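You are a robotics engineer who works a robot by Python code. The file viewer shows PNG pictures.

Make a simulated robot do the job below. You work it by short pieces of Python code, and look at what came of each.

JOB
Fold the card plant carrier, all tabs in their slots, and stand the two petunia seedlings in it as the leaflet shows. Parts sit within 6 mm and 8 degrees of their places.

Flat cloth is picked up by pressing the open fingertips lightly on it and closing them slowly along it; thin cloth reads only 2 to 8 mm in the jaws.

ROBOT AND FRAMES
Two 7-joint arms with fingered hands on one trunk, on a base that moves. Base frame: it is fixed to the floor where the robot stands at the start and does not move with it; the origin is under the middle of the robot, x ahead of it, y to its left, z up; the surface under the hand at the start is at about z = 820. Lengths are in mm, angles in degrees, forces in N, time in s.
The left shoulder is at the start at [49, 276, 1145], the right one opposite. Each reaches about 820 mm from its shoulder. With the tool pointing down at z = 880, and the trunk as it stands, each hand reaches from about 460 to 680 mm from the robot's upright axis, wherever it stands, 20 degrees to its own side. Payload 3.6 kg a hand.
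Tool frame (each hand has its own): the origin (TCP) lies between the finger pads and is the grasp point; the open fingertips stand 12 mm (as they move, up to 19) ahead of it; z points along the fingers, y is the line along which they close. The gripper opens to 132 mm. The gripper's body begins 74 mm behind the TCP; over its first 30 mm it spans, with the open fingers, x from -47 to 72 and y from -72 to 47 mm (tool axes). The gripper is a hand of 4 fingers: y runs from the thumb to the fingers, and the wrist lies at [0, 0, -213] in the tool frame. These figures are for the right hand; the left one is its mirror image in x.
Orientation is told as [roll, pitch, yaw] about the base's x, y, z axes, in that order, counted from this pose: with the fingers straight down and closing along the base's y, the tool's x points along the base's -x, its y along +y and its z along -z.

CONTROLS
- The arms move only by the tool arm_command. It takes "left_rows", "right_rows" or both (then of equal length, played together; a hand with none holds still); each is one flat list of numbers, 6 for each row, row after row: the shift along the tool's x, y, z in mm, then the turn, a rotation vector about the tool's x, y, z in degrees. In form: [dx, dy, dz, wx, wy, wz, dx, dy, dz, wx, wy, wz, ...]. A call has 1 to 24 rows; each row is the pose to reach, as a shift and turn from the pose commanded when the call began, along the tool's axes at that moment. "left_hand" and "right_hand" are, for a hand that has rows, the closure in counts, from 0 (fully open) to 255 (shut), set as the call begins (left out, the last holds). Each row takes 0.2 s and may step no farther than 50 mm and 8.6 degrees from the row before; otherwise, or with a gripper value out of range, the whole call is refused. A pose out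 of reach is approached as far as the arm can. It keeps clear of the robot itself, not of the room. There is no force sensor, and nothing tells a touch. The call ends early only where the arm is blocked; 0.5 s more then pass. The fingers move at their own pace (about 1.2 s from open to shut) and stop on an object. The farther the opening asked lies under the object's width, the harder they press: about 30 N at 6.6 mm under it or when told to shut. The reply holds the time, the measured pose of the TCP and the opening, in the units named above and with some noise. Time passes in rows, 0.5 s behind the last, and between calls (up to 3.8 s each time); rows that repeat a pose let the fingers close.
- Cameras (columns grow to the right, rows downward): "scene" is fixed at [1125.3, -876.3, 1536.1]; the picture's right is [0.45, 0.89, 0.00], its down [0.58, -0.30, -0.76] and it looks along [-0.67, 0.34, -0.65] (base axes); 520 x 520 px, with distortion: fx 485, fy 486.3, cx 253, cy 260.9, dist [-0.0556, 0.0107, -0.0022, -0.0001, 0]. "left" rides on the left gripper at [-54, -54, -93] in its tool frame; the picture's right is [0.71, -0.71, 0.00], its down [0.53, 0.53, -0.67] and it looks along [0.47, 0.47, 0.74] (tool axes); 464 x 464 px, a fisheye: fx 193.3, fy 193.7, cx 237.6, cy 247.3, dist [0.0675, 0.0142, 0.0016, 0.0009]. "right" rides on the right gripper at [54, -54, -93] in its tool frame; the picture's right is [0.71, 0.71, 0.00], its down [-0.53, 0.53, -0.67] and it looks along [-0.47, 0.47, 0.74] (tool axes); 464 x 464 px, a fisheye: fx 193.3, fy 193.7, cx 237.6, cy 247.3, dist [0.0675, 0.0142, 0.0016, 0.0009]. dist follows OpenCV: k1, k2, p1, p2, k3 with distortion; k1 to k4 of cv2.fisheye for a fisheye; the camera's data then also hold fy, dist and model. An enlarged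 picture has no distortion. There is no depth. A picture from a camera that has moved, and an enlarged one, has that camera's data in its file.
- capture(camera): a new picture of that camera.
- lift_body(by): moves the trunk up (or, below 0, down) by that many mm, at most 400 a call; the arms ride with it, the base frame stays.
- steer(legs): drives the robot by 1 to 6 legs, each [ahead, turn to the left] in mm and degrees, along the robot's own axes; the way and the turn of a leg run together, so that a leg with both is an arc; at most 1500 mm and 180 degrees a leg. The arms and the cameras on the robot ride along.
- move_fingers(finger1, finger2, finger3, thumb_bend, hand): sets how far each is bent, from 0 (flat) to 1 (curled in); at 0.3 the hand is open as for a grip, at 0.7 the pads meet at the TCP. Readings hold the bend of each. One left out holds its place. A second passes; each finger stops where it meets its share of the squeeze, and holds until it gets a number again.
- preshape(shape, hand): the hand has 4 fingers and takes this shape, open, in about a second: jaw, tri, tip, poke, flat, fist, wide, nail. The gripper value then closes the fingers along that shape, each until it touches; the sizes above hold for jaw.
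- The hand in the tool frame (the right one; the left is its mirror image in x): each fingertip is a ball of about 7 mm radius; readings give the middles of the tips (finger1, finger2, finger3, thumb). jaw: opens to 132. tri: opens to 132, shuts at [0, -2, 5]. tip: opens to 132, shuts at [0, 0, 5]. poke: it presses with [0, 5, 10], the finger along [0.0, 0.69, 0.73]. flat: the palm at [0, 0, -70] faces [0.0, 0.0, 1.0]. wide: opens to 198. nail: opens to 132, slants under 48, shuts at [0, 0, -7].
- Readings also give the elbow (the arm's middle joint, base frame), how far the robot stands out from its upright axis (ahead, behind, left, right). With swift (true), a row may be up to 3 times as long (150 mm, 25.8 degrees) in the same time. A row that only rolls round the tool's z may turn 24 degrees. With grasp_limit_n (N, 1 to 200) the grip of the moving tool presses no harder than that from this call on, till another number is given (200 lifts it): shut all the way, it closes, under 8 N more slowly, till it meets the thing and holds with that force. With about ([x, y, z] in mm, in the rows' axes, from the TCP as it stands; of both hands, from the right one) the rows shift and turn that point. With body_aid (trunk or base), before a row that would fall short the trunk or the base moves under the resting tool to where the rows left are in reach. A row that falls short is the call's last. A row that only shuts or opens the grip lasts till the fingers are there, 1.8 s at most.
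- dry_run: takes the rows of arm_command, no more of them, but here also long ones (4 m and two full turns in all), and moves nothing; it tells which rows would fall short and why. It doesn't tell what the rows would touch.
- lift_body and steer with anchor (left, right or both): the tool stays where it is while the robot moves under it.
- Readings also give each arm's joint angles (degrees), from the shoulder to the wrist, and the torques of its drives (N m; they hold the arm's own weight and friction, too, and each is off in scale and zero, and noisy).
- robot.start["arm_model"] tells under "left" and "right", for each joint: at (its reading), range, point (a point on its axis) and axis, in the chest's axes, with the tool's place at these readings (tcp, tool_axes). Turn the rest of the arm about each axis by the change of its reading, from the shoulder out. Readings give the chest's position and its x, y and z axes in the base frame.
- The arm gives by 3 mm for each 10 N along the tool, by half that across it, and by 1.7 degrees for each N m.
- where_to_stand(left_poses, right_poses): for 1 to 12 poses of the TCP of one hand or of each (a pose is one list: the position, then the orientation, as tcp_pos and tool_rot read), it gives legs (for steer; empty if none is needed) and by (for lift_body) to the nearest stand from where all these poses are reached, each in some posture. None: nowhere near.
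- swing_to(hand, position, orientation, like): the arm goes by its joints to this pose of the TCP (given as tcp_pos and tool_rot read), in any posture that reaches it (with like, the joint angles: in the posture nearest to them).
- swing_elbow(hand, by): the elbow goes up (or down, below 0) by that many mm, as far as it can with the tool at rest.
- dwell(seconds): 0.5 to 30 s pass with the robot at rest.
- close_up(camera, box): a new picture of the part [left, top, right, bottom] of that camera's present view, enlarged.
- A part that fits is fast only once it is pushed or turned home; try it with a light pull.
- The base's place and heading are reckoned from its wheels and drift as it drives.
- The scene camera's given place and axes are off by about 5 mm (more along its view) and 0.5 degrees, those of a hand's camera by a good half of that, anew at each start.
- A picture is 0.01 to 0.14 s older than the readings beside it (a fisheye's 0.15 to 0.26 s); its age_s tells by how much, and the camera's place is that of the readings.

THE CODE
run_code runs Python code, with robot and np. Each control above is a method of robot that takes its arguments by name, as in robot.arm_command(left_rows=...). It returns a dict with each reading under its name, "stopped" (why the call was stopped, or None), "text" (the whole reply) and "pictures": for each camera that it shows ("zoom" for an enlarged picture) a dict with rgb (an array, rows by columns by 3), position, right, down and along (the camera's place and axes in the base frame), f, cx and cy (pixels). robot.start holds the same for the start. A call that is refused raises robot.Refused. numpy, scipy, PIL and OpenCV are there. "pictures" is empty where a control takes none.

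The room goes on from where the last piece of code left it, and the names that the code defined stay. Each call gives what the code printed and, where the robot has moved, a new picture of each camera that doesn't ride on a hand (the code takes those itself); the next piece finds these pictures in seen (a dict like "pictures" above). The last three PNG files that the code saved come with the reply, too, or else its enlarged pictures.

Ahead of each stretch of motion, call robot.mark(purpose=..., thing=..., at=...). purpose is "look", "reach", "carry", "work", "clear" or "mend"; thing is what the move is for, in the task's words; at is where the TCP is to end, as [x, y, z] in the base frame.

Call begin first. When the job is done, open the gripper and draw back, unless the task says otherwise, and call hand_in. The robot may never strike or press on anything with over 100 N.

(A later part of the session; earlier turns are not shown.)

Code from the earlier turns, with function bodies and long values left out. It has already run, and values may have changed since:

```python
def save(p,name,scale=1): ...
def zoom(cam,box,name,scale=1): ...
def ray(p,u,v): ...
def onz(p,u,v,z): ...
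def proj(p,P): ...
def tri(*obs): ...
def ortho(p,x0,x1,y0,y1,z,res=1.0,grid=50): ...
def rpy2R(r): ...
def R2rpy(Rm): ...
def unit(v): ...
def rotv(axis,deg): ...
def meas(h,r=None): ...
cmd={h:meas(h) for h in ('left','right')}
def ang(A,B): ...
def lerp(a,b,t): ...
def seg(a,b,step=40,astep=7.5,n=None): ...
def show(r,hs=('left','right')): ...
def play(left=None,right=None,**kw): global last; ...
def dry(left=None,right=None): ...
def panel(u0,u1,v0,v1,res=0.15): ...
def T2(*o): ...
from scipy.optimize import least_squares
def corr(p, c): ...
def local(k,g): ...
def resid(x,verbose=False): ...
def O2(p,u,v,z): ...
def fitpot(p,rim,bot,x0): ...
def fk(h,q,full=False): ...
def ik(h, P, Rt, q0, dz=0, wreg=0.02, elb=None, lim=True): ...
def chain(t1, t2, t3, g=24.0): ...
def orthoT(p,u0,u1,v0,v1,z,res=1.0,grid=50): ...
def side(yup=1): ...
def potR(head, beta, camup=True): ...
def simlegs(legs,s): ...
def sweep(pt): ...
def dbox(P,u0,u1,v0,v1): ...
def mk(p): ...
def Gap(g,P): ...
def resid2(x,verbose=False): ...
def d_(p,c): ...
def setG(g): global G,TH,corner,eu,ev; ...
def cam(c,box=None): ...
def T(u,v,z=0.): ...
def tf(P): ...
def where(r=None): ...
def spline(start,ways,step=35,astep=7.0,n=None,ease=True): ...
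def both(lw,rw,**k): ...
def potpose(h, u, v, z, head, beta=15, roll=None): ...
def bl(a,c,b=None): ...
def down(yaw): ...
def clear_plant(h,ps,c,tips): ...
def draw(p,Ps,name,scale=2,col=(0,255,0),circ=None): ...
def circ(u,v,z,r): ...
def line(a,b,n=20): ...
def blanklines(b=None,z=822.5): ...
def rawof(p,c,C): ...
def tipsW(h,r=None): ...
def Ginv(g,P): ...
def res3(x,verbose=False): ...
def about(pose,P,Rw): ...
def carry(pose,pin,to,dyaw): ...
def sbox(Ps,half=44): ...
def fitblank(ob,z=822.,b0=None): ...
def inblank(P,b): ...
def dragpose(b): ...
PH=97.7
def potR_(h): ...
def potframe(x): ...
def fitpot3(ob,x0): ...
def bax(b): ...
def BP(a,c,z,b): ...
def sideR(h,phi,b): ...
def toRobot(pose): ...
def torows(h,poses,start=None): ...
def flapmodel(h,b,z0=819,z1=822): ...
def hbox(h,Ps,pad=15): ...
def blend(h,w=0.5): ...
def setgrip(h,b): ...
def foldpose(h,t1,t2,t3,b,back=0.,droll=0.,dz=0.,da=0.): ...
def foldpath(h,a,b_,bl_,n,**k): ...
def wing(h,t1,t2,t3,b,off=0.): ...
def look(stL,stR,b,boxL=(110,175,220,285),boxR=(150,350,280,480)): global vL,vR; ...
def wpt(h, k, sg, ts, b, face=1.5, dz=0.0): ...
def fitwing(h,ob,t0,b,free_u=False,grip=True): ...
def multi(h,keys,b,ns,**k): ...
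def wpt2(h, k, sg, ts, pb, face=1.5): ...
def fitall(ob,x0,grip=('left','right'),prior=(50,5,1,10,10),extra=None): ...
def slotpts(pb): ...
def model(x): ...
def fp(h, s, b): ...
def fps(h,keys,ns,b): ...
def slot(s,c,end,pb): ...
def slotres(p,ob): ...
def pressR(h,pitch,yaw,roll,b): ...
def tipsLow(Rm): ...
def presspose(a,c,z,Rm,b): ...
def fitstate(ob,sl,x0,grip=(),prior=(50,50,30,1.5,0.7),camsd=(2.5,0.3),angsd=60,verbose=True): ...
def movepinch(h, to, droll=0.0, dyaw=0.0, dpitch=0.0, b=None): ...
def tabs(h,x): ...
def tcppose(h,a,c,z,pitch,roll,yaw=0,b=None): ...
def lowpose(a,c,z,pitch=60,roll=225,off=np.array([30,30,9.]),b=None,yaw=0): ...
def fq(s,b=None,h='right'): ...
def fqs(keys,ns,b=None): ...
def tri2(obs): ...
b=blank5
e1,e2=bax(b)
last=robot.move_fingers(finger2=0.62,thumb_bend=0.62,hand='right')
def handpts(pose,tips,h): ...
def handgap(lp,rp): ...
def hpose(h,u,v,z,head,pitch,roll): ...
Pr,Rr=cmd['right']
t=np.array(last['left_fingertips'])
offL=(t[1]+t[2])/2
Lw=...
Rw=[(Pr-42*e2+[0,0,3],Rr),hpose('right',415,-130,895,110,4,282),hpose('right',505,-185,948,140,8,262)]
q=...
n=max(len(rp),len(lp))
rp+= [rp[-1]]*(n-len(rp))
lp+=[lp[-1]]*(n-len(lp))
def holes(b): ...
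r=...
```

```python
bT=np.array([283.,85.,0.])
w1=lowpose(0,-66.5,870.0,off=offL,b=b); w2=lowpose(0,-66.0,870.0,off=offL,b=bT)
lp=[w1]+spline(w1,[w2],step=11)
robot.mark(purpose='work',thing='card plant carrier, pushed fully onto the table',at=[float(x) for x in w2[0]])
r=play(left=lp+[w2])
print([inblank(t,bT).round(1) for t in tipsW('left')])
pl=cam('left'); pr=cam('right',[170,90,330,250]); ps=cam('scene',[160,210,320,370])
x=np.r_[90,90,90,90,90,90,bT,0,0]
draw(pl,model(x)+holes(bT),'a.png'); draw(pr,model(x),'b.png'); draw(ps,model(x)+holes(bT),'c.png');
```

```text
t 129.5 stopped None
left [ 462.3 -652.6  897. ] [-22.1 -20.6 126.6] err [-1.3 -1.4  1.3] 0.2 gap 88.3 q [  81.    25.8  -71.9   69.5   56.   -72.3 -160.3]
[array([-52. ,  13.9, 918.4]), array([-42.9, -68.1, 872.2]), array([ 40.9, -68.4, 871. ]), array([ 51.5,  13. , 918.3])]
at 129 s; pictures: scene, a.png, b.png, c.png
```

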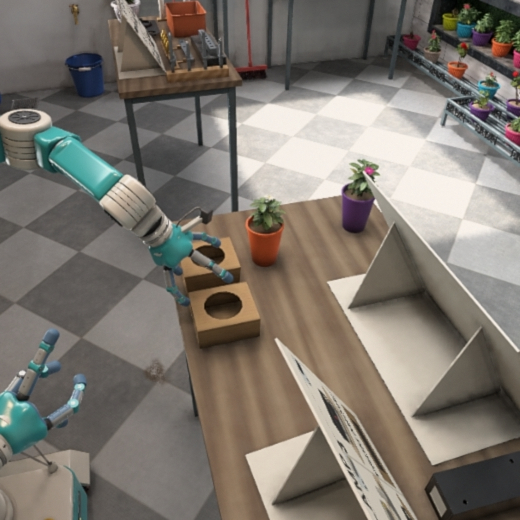

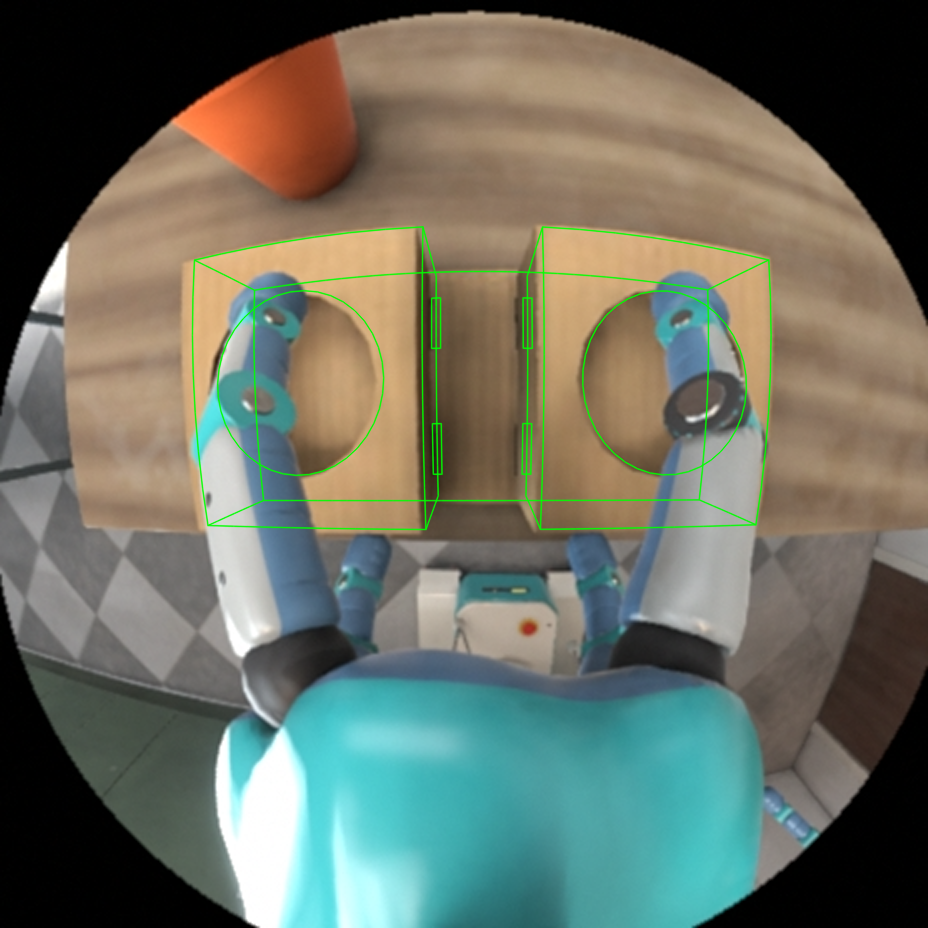

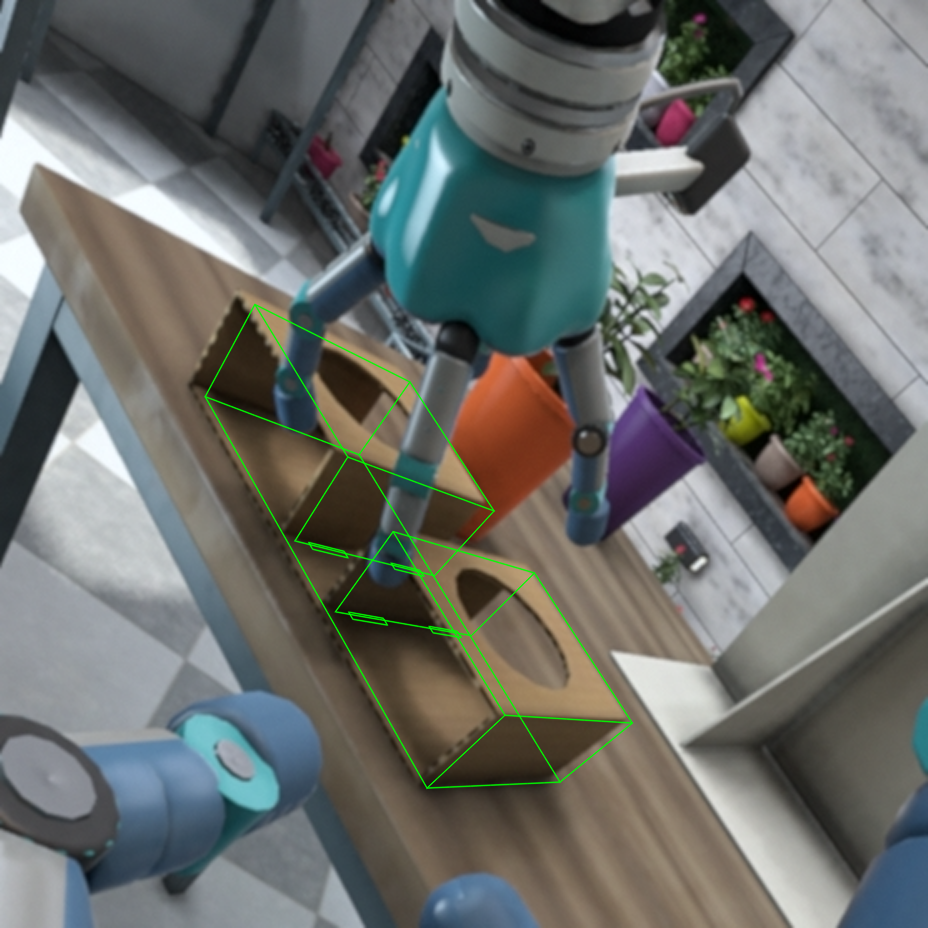

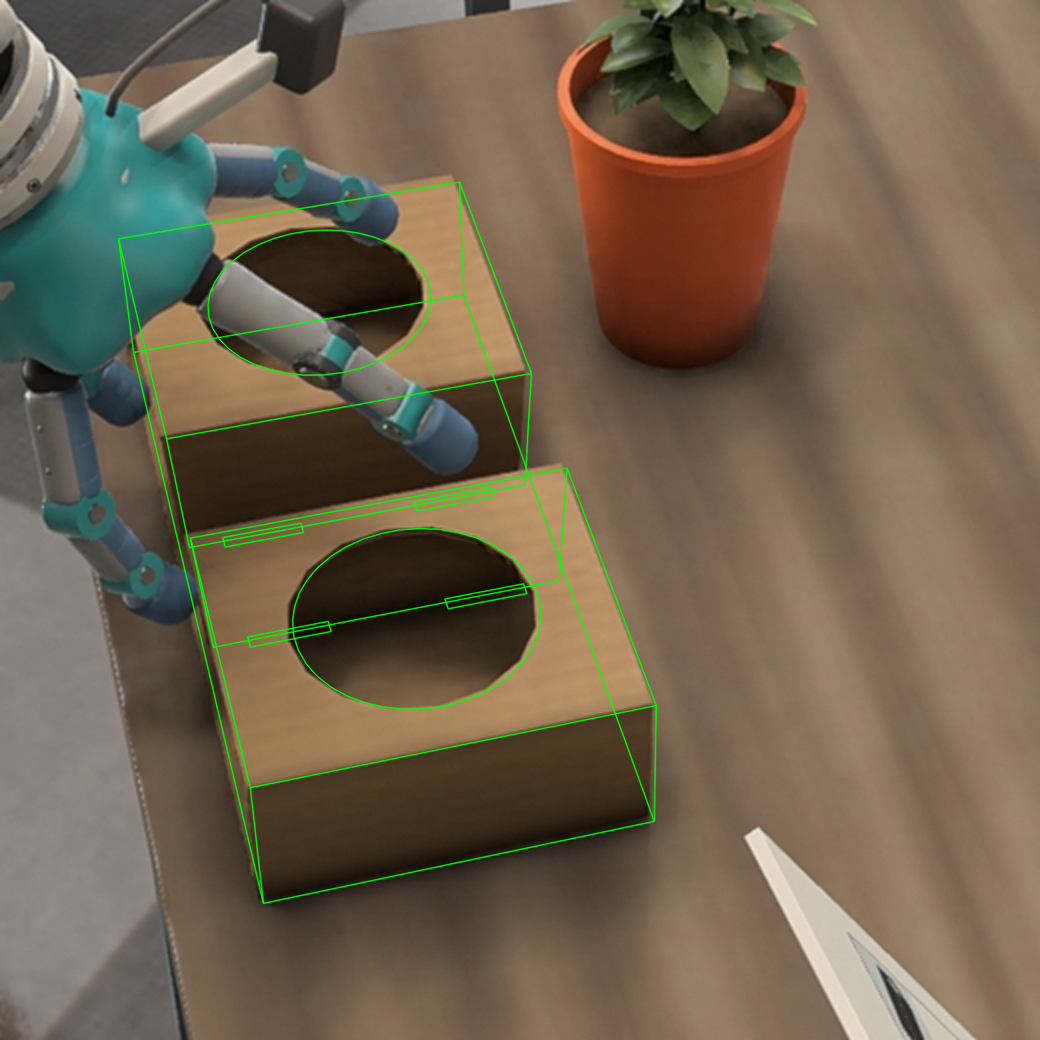

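```python
OFFP=np.array([30.5,30.5,5.])
def gp(u,v,z,head,beta=15,off=None):
    P,Rm=hpose('left',u,v,z,head,beta,225); return P-Rm@(OFFP if off is None else off),Rm
pl=cam('left',[130,120,340,330]); save(pl,'a.png',2)
pso=cam('scene',[225,190,305,270]); save(pso,'b.png',2)
pl2=cam('left',[80,10,190,120]); save(pl2,'c.png',2)
W=[gp(283,5,905,90,52),gp(225,80,915,84,25),gp(182,140,908,82),gp(191.7,212,898,82),gp(191.7,212,975,82),gp(353.5,84.3,975,68),gp(353.5,84.3,901,68)]
r=dry(left=W)
q=np.array(last['left_joint angles'])
for w in W:
    q,e,el=ik('left',*toRobot(w),q); print(q.round(0),round(e,1),el.round(0))
```

```text
every row is in reach
left fingertips at the last pose, as now bent (base frame): [[509.0, -587.0, 993.0], [502.0, -612.0, 902.0], [572.0, -660.0, 902.0], [594.0, -646.0, 992.0]]
[  83.   31.  -72.   83.   49.  -76. -151.] 0.0 [ 356.  331. 1112.]
[  74.   41.  -73.   90.   16.  -59. -143.] 0.0 [ 333.  395. 1082.]
[  68.   41.  -71.   79.    0.  -43. -138.] 0.0 [ 324.  405. 1058.]
[  74.   27.  -72.   47.    2.  -26. -139.] 0.0 [ 347.  327. 1059.]
[  81.   33.  -75.   55.   16.  -31. -147.] 0.0 [ 353.  346. 1108.]
[  80.   31.  -74.   84.   10.  -48. -143.] 0.0 [ 354.  336. 1098.]
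[  73.   27.  -75.   79.   -2.  -45. -138.] 0.0 [ 345.  327. 1050.]
at 129 s; pictures: scene, a.png, b.png, c.png
```

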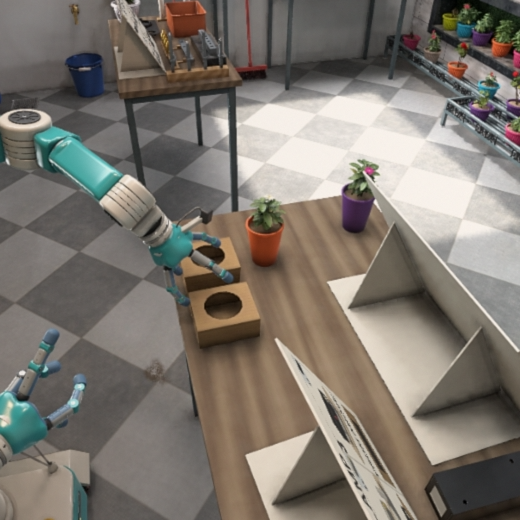

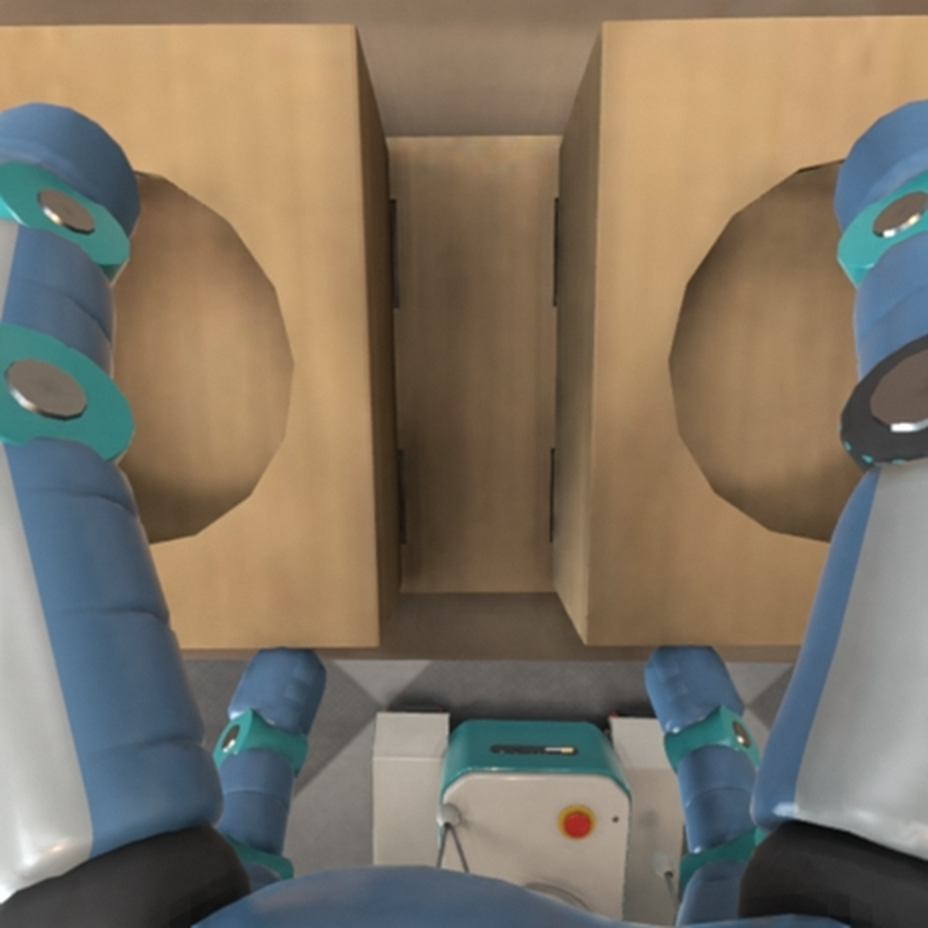

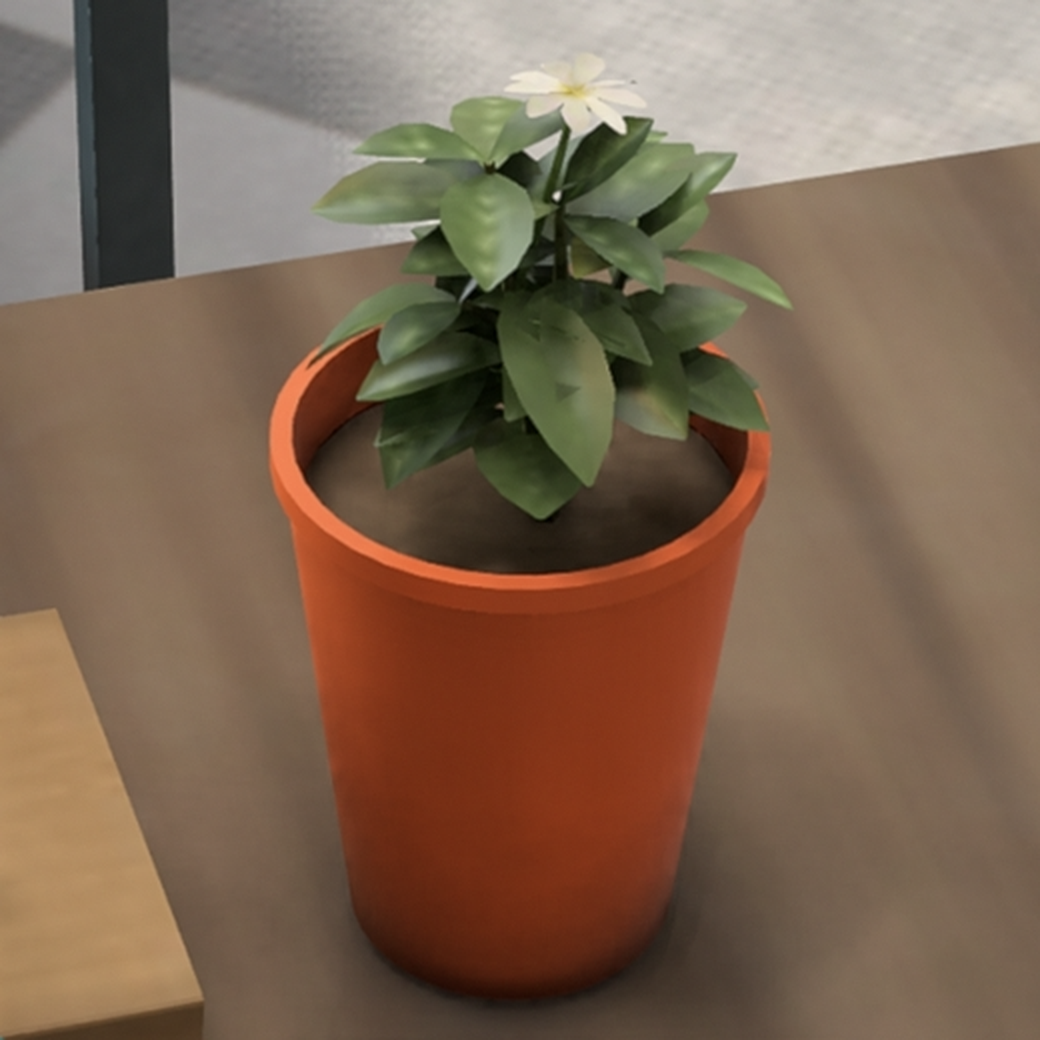

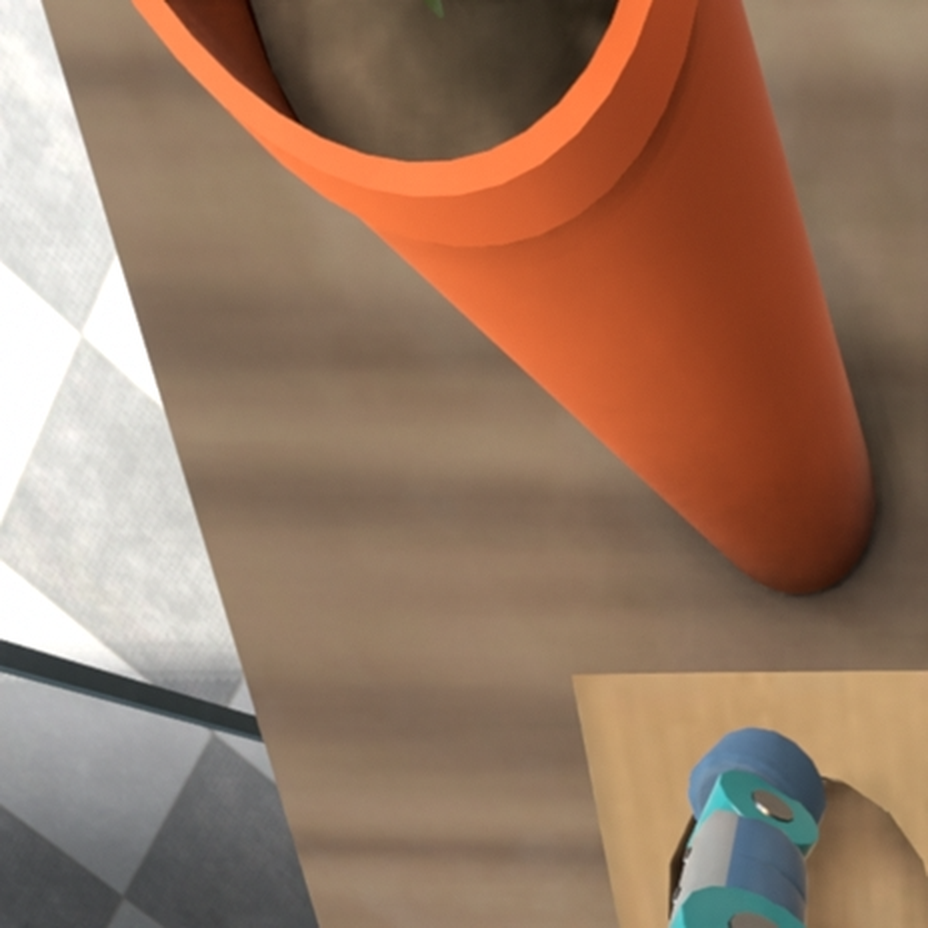

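```python
def fitc(p,pts,z,r0=None):
    Q=np.array([tf(O2(p,u,v,z))[:2] for u,v in pts])
    s=least_squares(lambda x: np.linalg.norm(Q-x[:2],axis=1)-(x[2] if r0 is None else r0),np.r_[Q.mean(0),36.]); return s.x,s.fun
print([tf(O2(pl,u,v,872.3)).round(1) for u,v in ((356,25),(379,646),(604,22),(586,645))])
print([tf(O2(pl,u,v,822)).round(1) for u,v in ((387,137),(402,593),(561,136),(554,592))])
print(fitc(pl,[(294,364),(276,285),(228,219),(158,176),(283,437),(248,496),(195,535)],872.3,36.2))
print(fitc(pl,[(669,361),(685,282),(731,215),(800,170),(682,434),(718,493),(772,532)],872.3,36.2))
xo=fitpot3([(pso,'side',[(300,570),(340,850),(738,580),(683,840)]),(pso,'bot',[(510,998),(420,978),(600,977)]),(pso,'rim',[(270,445),(771,450)]),
 (pl2,'side',[(450,300),(650,483),(780,135),(850,400)]),(pl2,'bot',[(805,595),(860,562)]),(pl2,'lip',[(480,245),(600,200)])],[191.7,212,819,0,0])
```

```text
[array([258.9, 141.6, 872.3]), array([259.3,  26. , 872.3]), array([303. , 141.8, 872.3]), array([303.3,  26.2, 872.3])]
[array([257.7, 142.3, 822. ]), array([258.5,  25.6, 822. ]), array([301. , 142.3, 822. ]), array([301.7,  25.8, 822. ])]
(array([208.3,  83.7,  36. ]), array([-0.1,  0.3,  0.2, -0.3, -0.3, -0.1,  0.2]))
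(array([353.8,  84.6,  36. ]), array([-0.1,  0.4,  0.3, -0.2, -0.4, -0.2,  0.4]))
pot bottom [196.7 210.1 826.4] lean about u, v [-0.6 -1. ] res [ 1.6  1.7  1.   0.6  1.9  1.8  1.   1.3 -0.2 -0.4 -0.9 -0.2 -1.9 -2.  -2.1 -1.2 -0.7 -0.  -0. ]
at 129 s; pictures: none, as the robot has not moved
```

```python
HW=np.array([208.3,83.9]); HE=np.array([353.8,84.3])
W=[gp(280,8,903,90,53),gp(228,75,916,85,27),gp(182,140,909,82)]
lp=spline(cmd['left'],W)
robot.mark(purpose='reach',thing='petunia seedling in the orange pot',at=[float(x) for x in gp(191.7,212,898,82)[0]])
r=play(left=lp+[lp[-1]],left_hand=72)
print(last['left_fingertips'],last['left_bend']); print([tf(t).round(1) for t in tipsW('left')])
pl=cam('left'); pl2=cam('left',[150,90,330,270]); pso=cam('scene',[185,170,315,300])
def potlines(x):
    B,Rm=potframe(x); a=np.linspace(0,2*np.pi,49)
    return [B+(Rm@np.stack([r_*np.cos(a),r_*np.sin(a),0*a+h_])).T for h_,r_ in ((PH,40.1),(0.5,26.8))]
xo=np.array([191.7,212,819,0,0])
draw(pl,potlines(xo),'a.png'); draw(pl2,potlines(xo),'b.png'); draw(pso,potlines(xo),'c.png');
```

```text
t 131.8 stopped None
left [ 383.9 -540.9  951.2] [-69.1 -43.3 144.6] err [-1.  -2.4 -0.8] 0.6 gap 142.1 q [  69.6   41.8  -74.4   79.1   -0.8  -42.5 -134. ]
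[[-77.6, -1.0, 1.6], [-0.9, 77.5, 2.3], [76.7, 0.0, 3.5], [-0.3, -77.3, 2.3]] [0.25, 0.26, 0.26, 0.23]
[array([ 131.4,  167.5, 1004.7]), array([125.6, 140.2, 898.5]), array([234.2, 125.1, 897.7]), array([ 238.9,  151.9, 1003.4])]
at 132 s; pictures: scene, a.png, b.png, c.png
```

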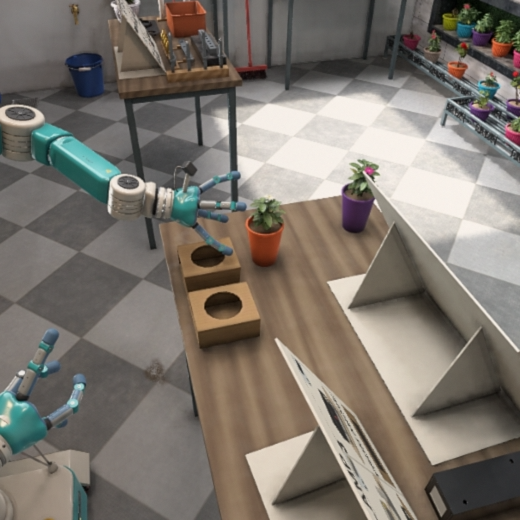

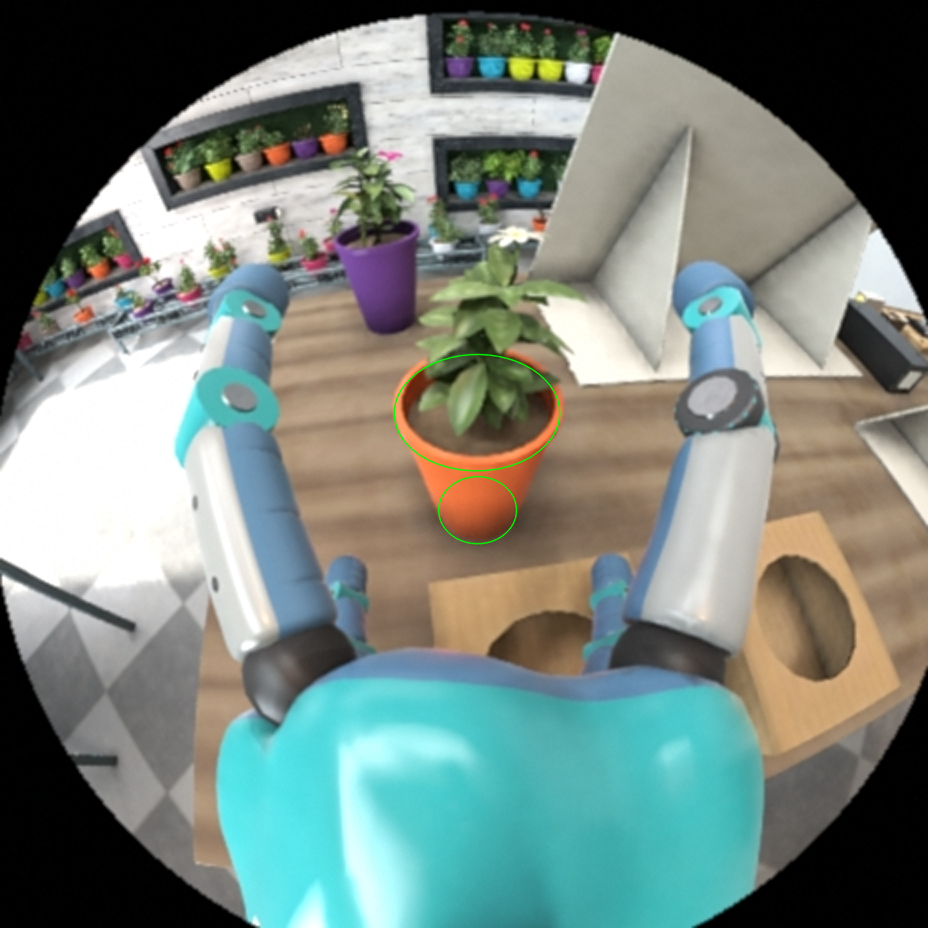

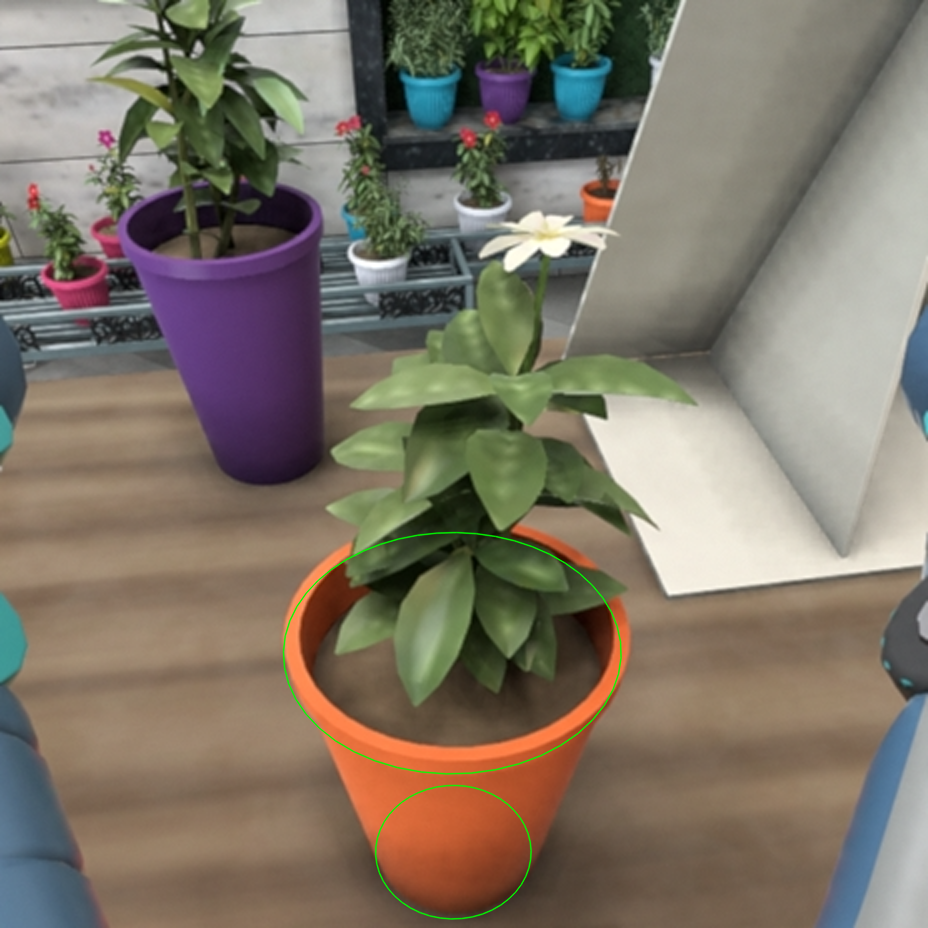

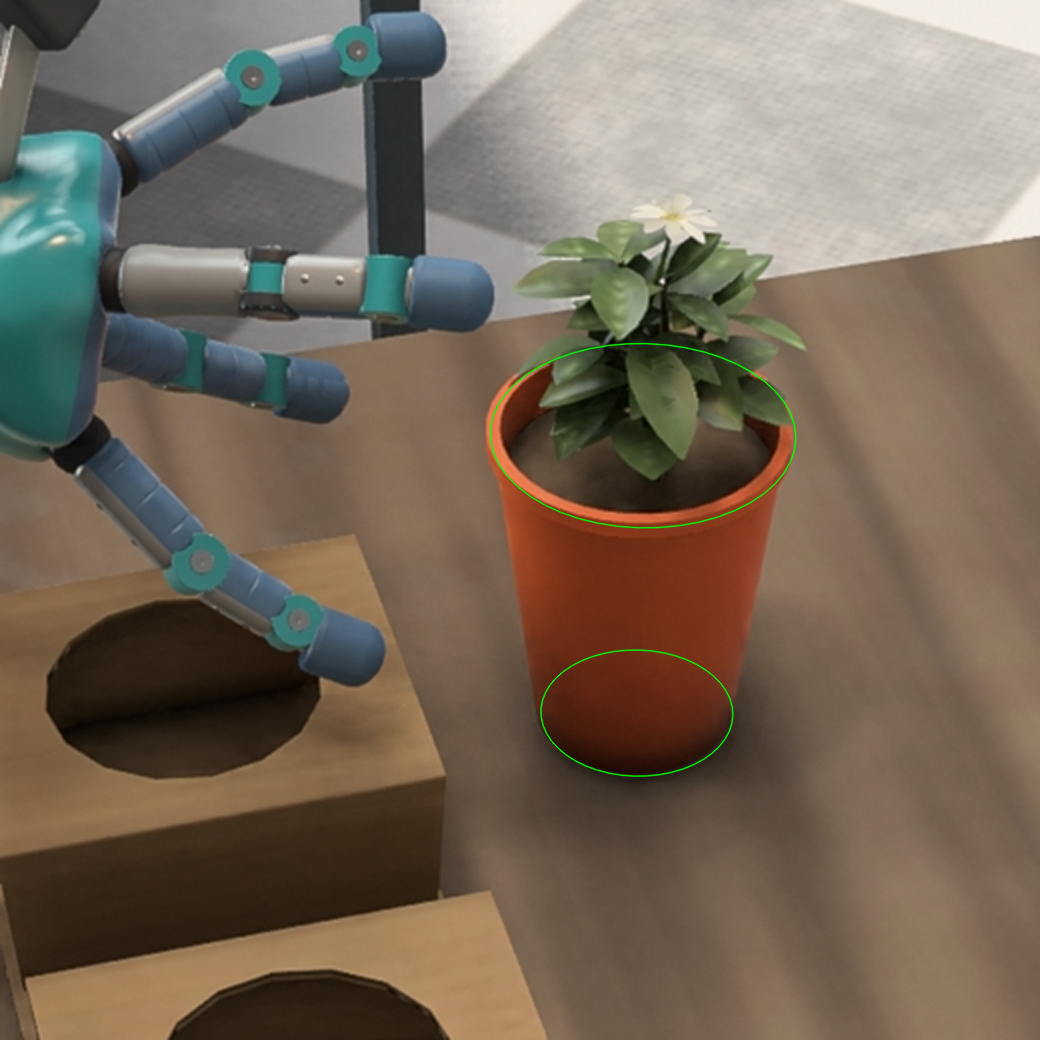

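```python
Gp=gp(193.6,214.0,899,82)
lp=spline(cmd['left'],[gp(188,178,906,82),Gp],step=25)
r=play(left=lp+[Gp])
print([tf(t).round(1) for t in tipsW('left')])
pl=cam('left'); pso=cam('scene',[185,170,315,300]); pr=cam('right',[230,100,320,190])
xo=np.array([192.7,212.5,819,0,0])
draw(pl,potlines(xo),'a.png'); draw(pr,potlines(xo),'b.png'); draw(pso,potlines(xo),'c.png');
```

```text
t 133.1 stopped None
left [ 411.7 -469.5  943.7] [-69.  -43.3 144.6] err [-0.3 -0.9  1.7] 0.5 gap 142.1 q [  75.    27.   -75.9   45.9    1.3  -24.9 -135.2]
[array([143.4, 243.2, 997.2]), array([137.5, 215.8, 891.1]), array([246.2, 200.8, 890.2]), array([250.9, 227.7, 995.8])]
at 133 s; pictures: scene, a.png, b.png, c.png
```

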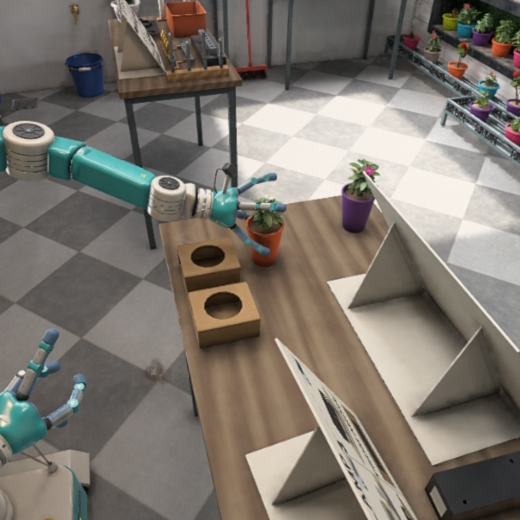

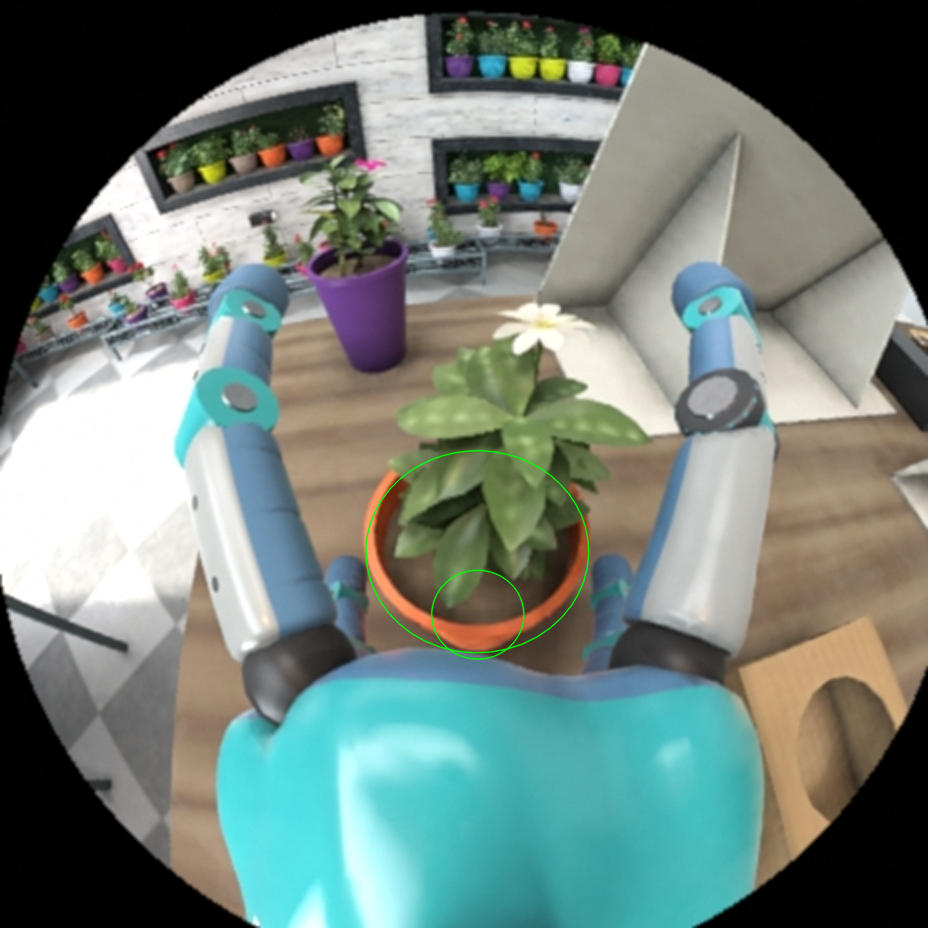

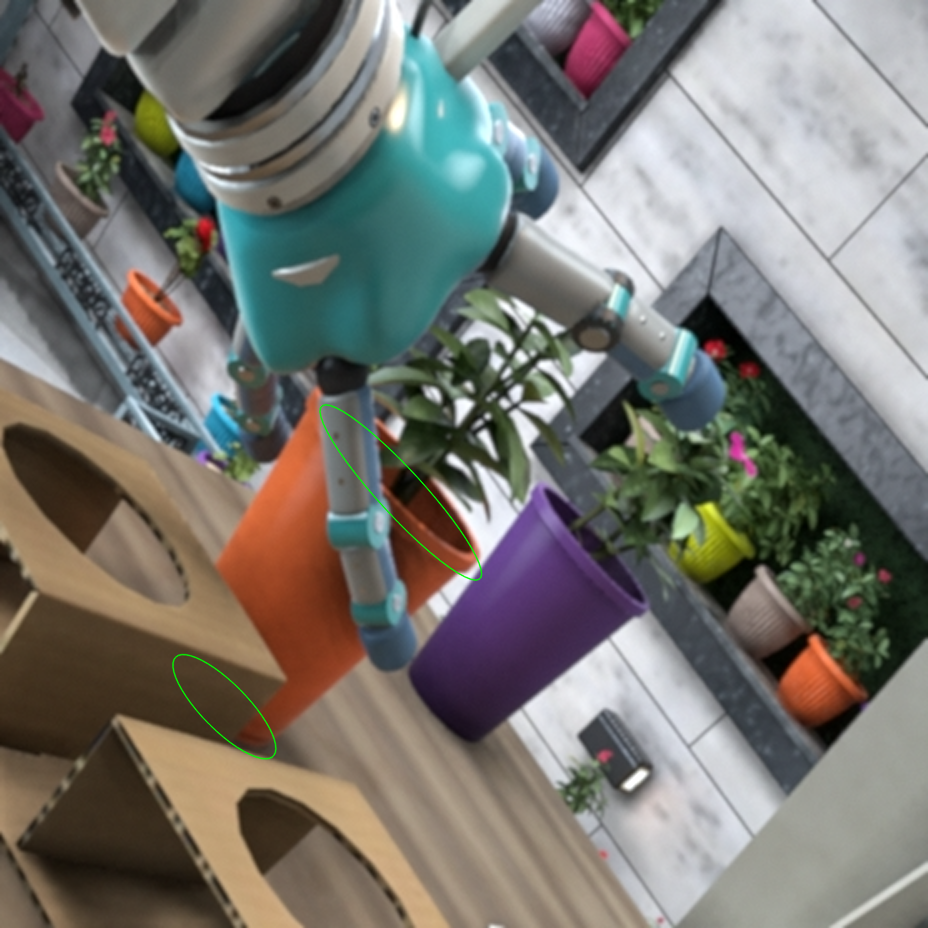

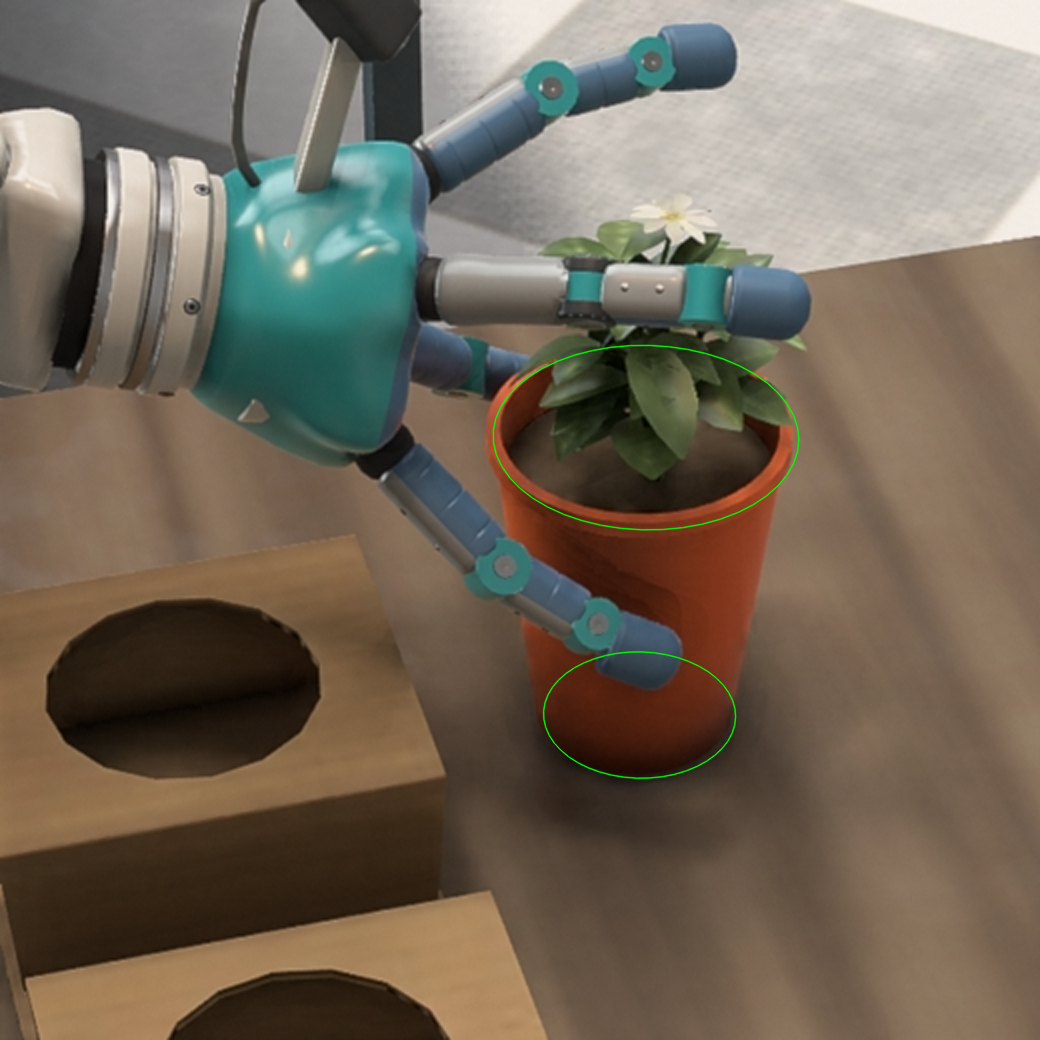

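```python
print(proj(pso,tipsW('left')[2])*2, proj(pso,tipsW('left')[3])*2, proj(pso,tipsW('left')[0])*2)
p=(cmd['left'][0]+[0,0,-1.5],cmd['left'][1])
r=play(left=[p],grasp_limit_n=20)
last=robot.move_fingers(finger2=0.47,finger3=0.47,hand='left'); show(last,['left'])
print(last['left_fingertips'],last['left_bend']); print([tf(t).round(1) for t in tipsW('left')])
pl=cam('left'); pso=cam('scene',[185,170,315,300]); pr=cam('right',[230,100,320,190])
draw(pl,potlines(xo),'a.png'); draw(pr,potlines(xo),'b.png'); draw(pso,potlines(xo),'c.png');
```

```text
[[657.4 645.5]] [[780.1 300.7]] [[710.9  56.3]]
t 133.6 stopped None
left [ 410.7 -469.8  941.3] [-69.1 -43.3 144.6] err [-1.3 -1.2  0.8] 0.6 gap 142.1 q [  74.8   26.9  -75.8   45.7    0.9  -24.9 -135. ]
t 134.9 stopped None
left [ 411.2 -470.   941.8] [-69.2 -43.1 144.7] err [-0.8 -1.4  1.3] 0.5 gap 94.8 q [  74.7   26.9  -75.8   45.7    0.8  -24.9 -134.9]
[[-77.6, -1.0, 1.6], [-0.1, 56.0, 6.8], [58.1, -0.3, 6.0], [-0.3, -77.3, 2.3]] [0.25, 0.4, 0.38, 0.31]
[array([142.8, 242.5, 995.1]), array([154.2, 221. , 901.9]), array([234.1, 207.9, 900.8]), array([250.3, 227. , 994.2])]
at 135 s; pictures: scene, a.png, b.png, c.png
```

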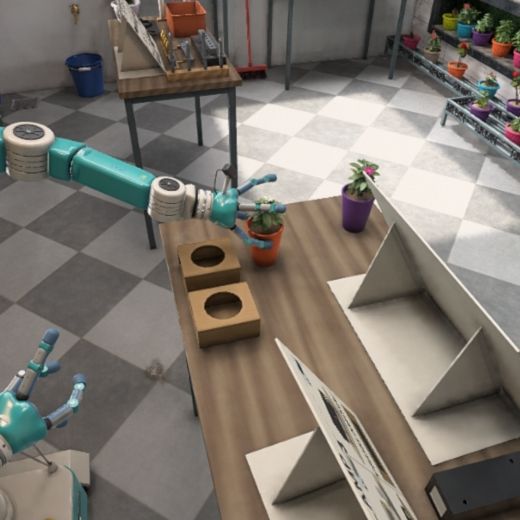

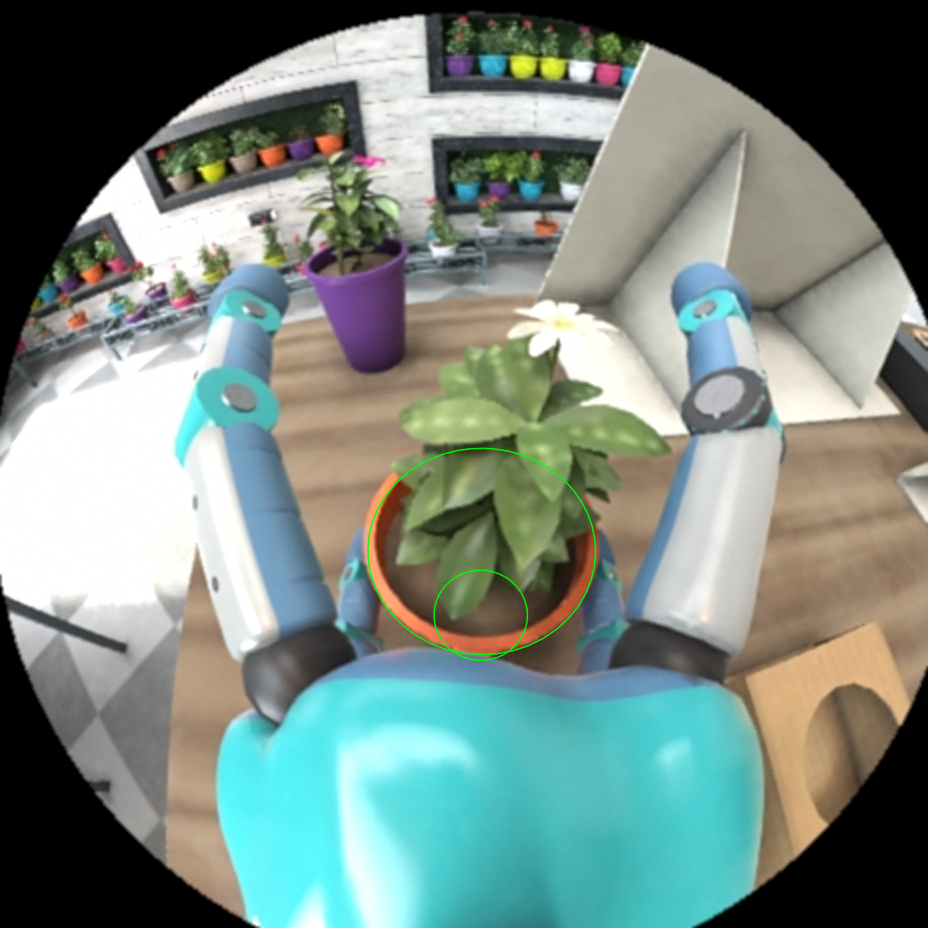

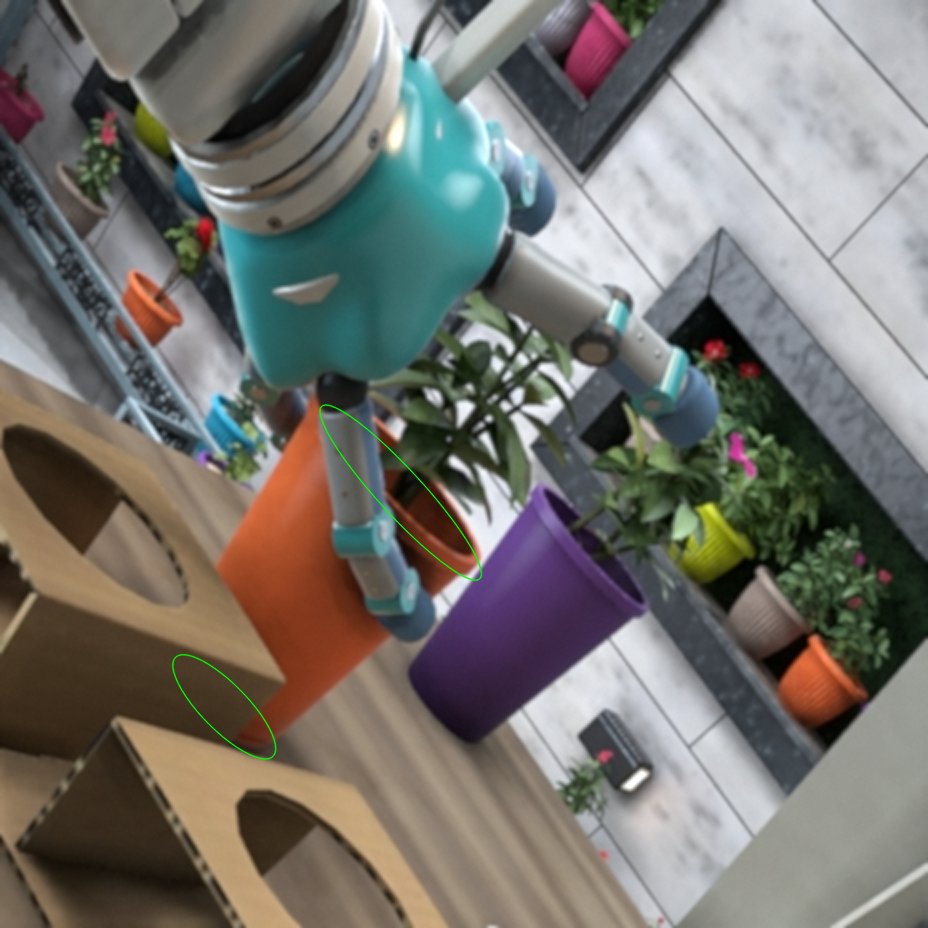

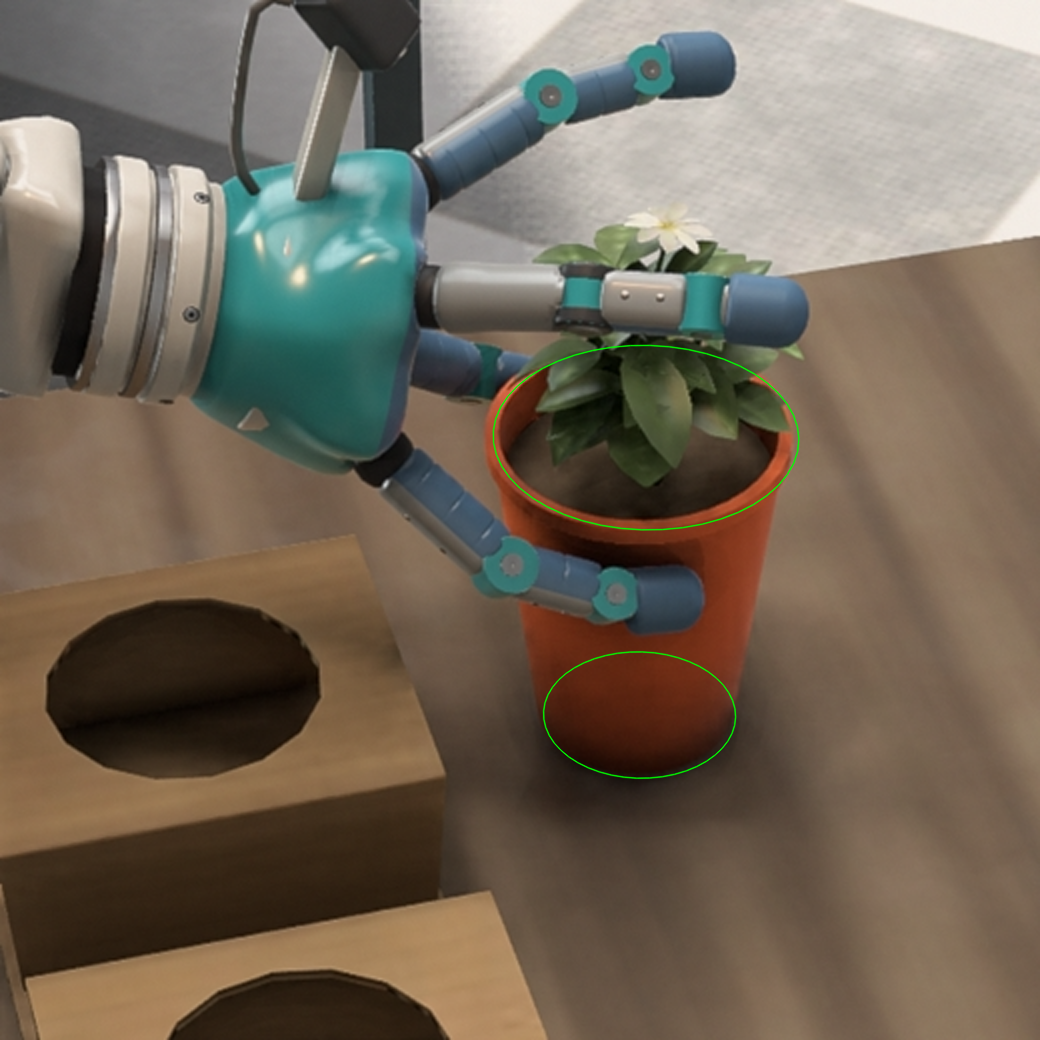

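```python
g0=cmd['left']; pin=T(193.5,212.0,901)
W=[carry(g0,pin,T(194,211,935),0),carry(g0,pin,T(215,194,972),-2),carry(g0,pin,T(320,110,974),-11),carry(g0,pin,T(*HE,966),-14)]
lp=spline(g0,W,step=26)
print([tf(w[0]+w[1]@g0[1].T@(pin-g0[0])).round(0).tolist() for w in lp])
robot.mark(purpose='carry',thing='petunia seedling in the orange pot, to the east hole of the carrier',at=[float(x) for x in carry(g0,pin,T(*HE,904),-14)[0]])
r=play(left=lp+[lp[-1]])
print(last['left_fingertips'],last['left_bend']); print([tf(t).round(1) for t in tipsW('left')])
pl=cam('left'); pso=cam('scene',[165,215,295,345]); pr=cam('right',[215,115,325,225])
xe=np.array([*HE,884,0,0]); bC=np.array([281.0,84.1,0.15])
draw(pl,potlines(xe),'a.png'); draw(pr,potlines(xe)+holes(bC),'b.png'); draw(pso,potlines(xe)+holes(bC),'c.png');
```

```text
[[194.0, 212.0, 921.0], [195.0, 210.0, 941.0], [206.0, 201.0, 965.0], [221.0, 189.0, 972.0], [239.0, 175.0, 973.0], [260.0, 158.0, 974.0], [282.0, 140.0, 974.0], [303.0, 123.0, 974.0], [322.0, 108.0, 974.0], [339.0, 95.0, 971.0], [354.0, 84.0, 966.0]]
t 137.6 stopped None
left [ 541.7 -629.2 1004.6] [-69.  -43.1 131.1] err [-1.6 -0.8 -0.9] 0.2 gap 94.8 q [  80.1   30.6  -77.2   83.5    7.3  -47.2 -138.8]
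[[-77.6, -1.0, 1.6], [-0.1, 56.0, 6.8], [58.1, -0.3, 6.0], [-0.3, -77.3, 2.3]] [0.25, 0.4, 0.38, 0.31]
[array([ 311.2,  126.1, 1057.9]), array([317.1, 102.3, 964.7]), array([391.8,  71. , 963.5]), array([ 412.1,   85.9, 1056.9])]
at 138 s; pictures: scene, a.png, b.png, c.png
```

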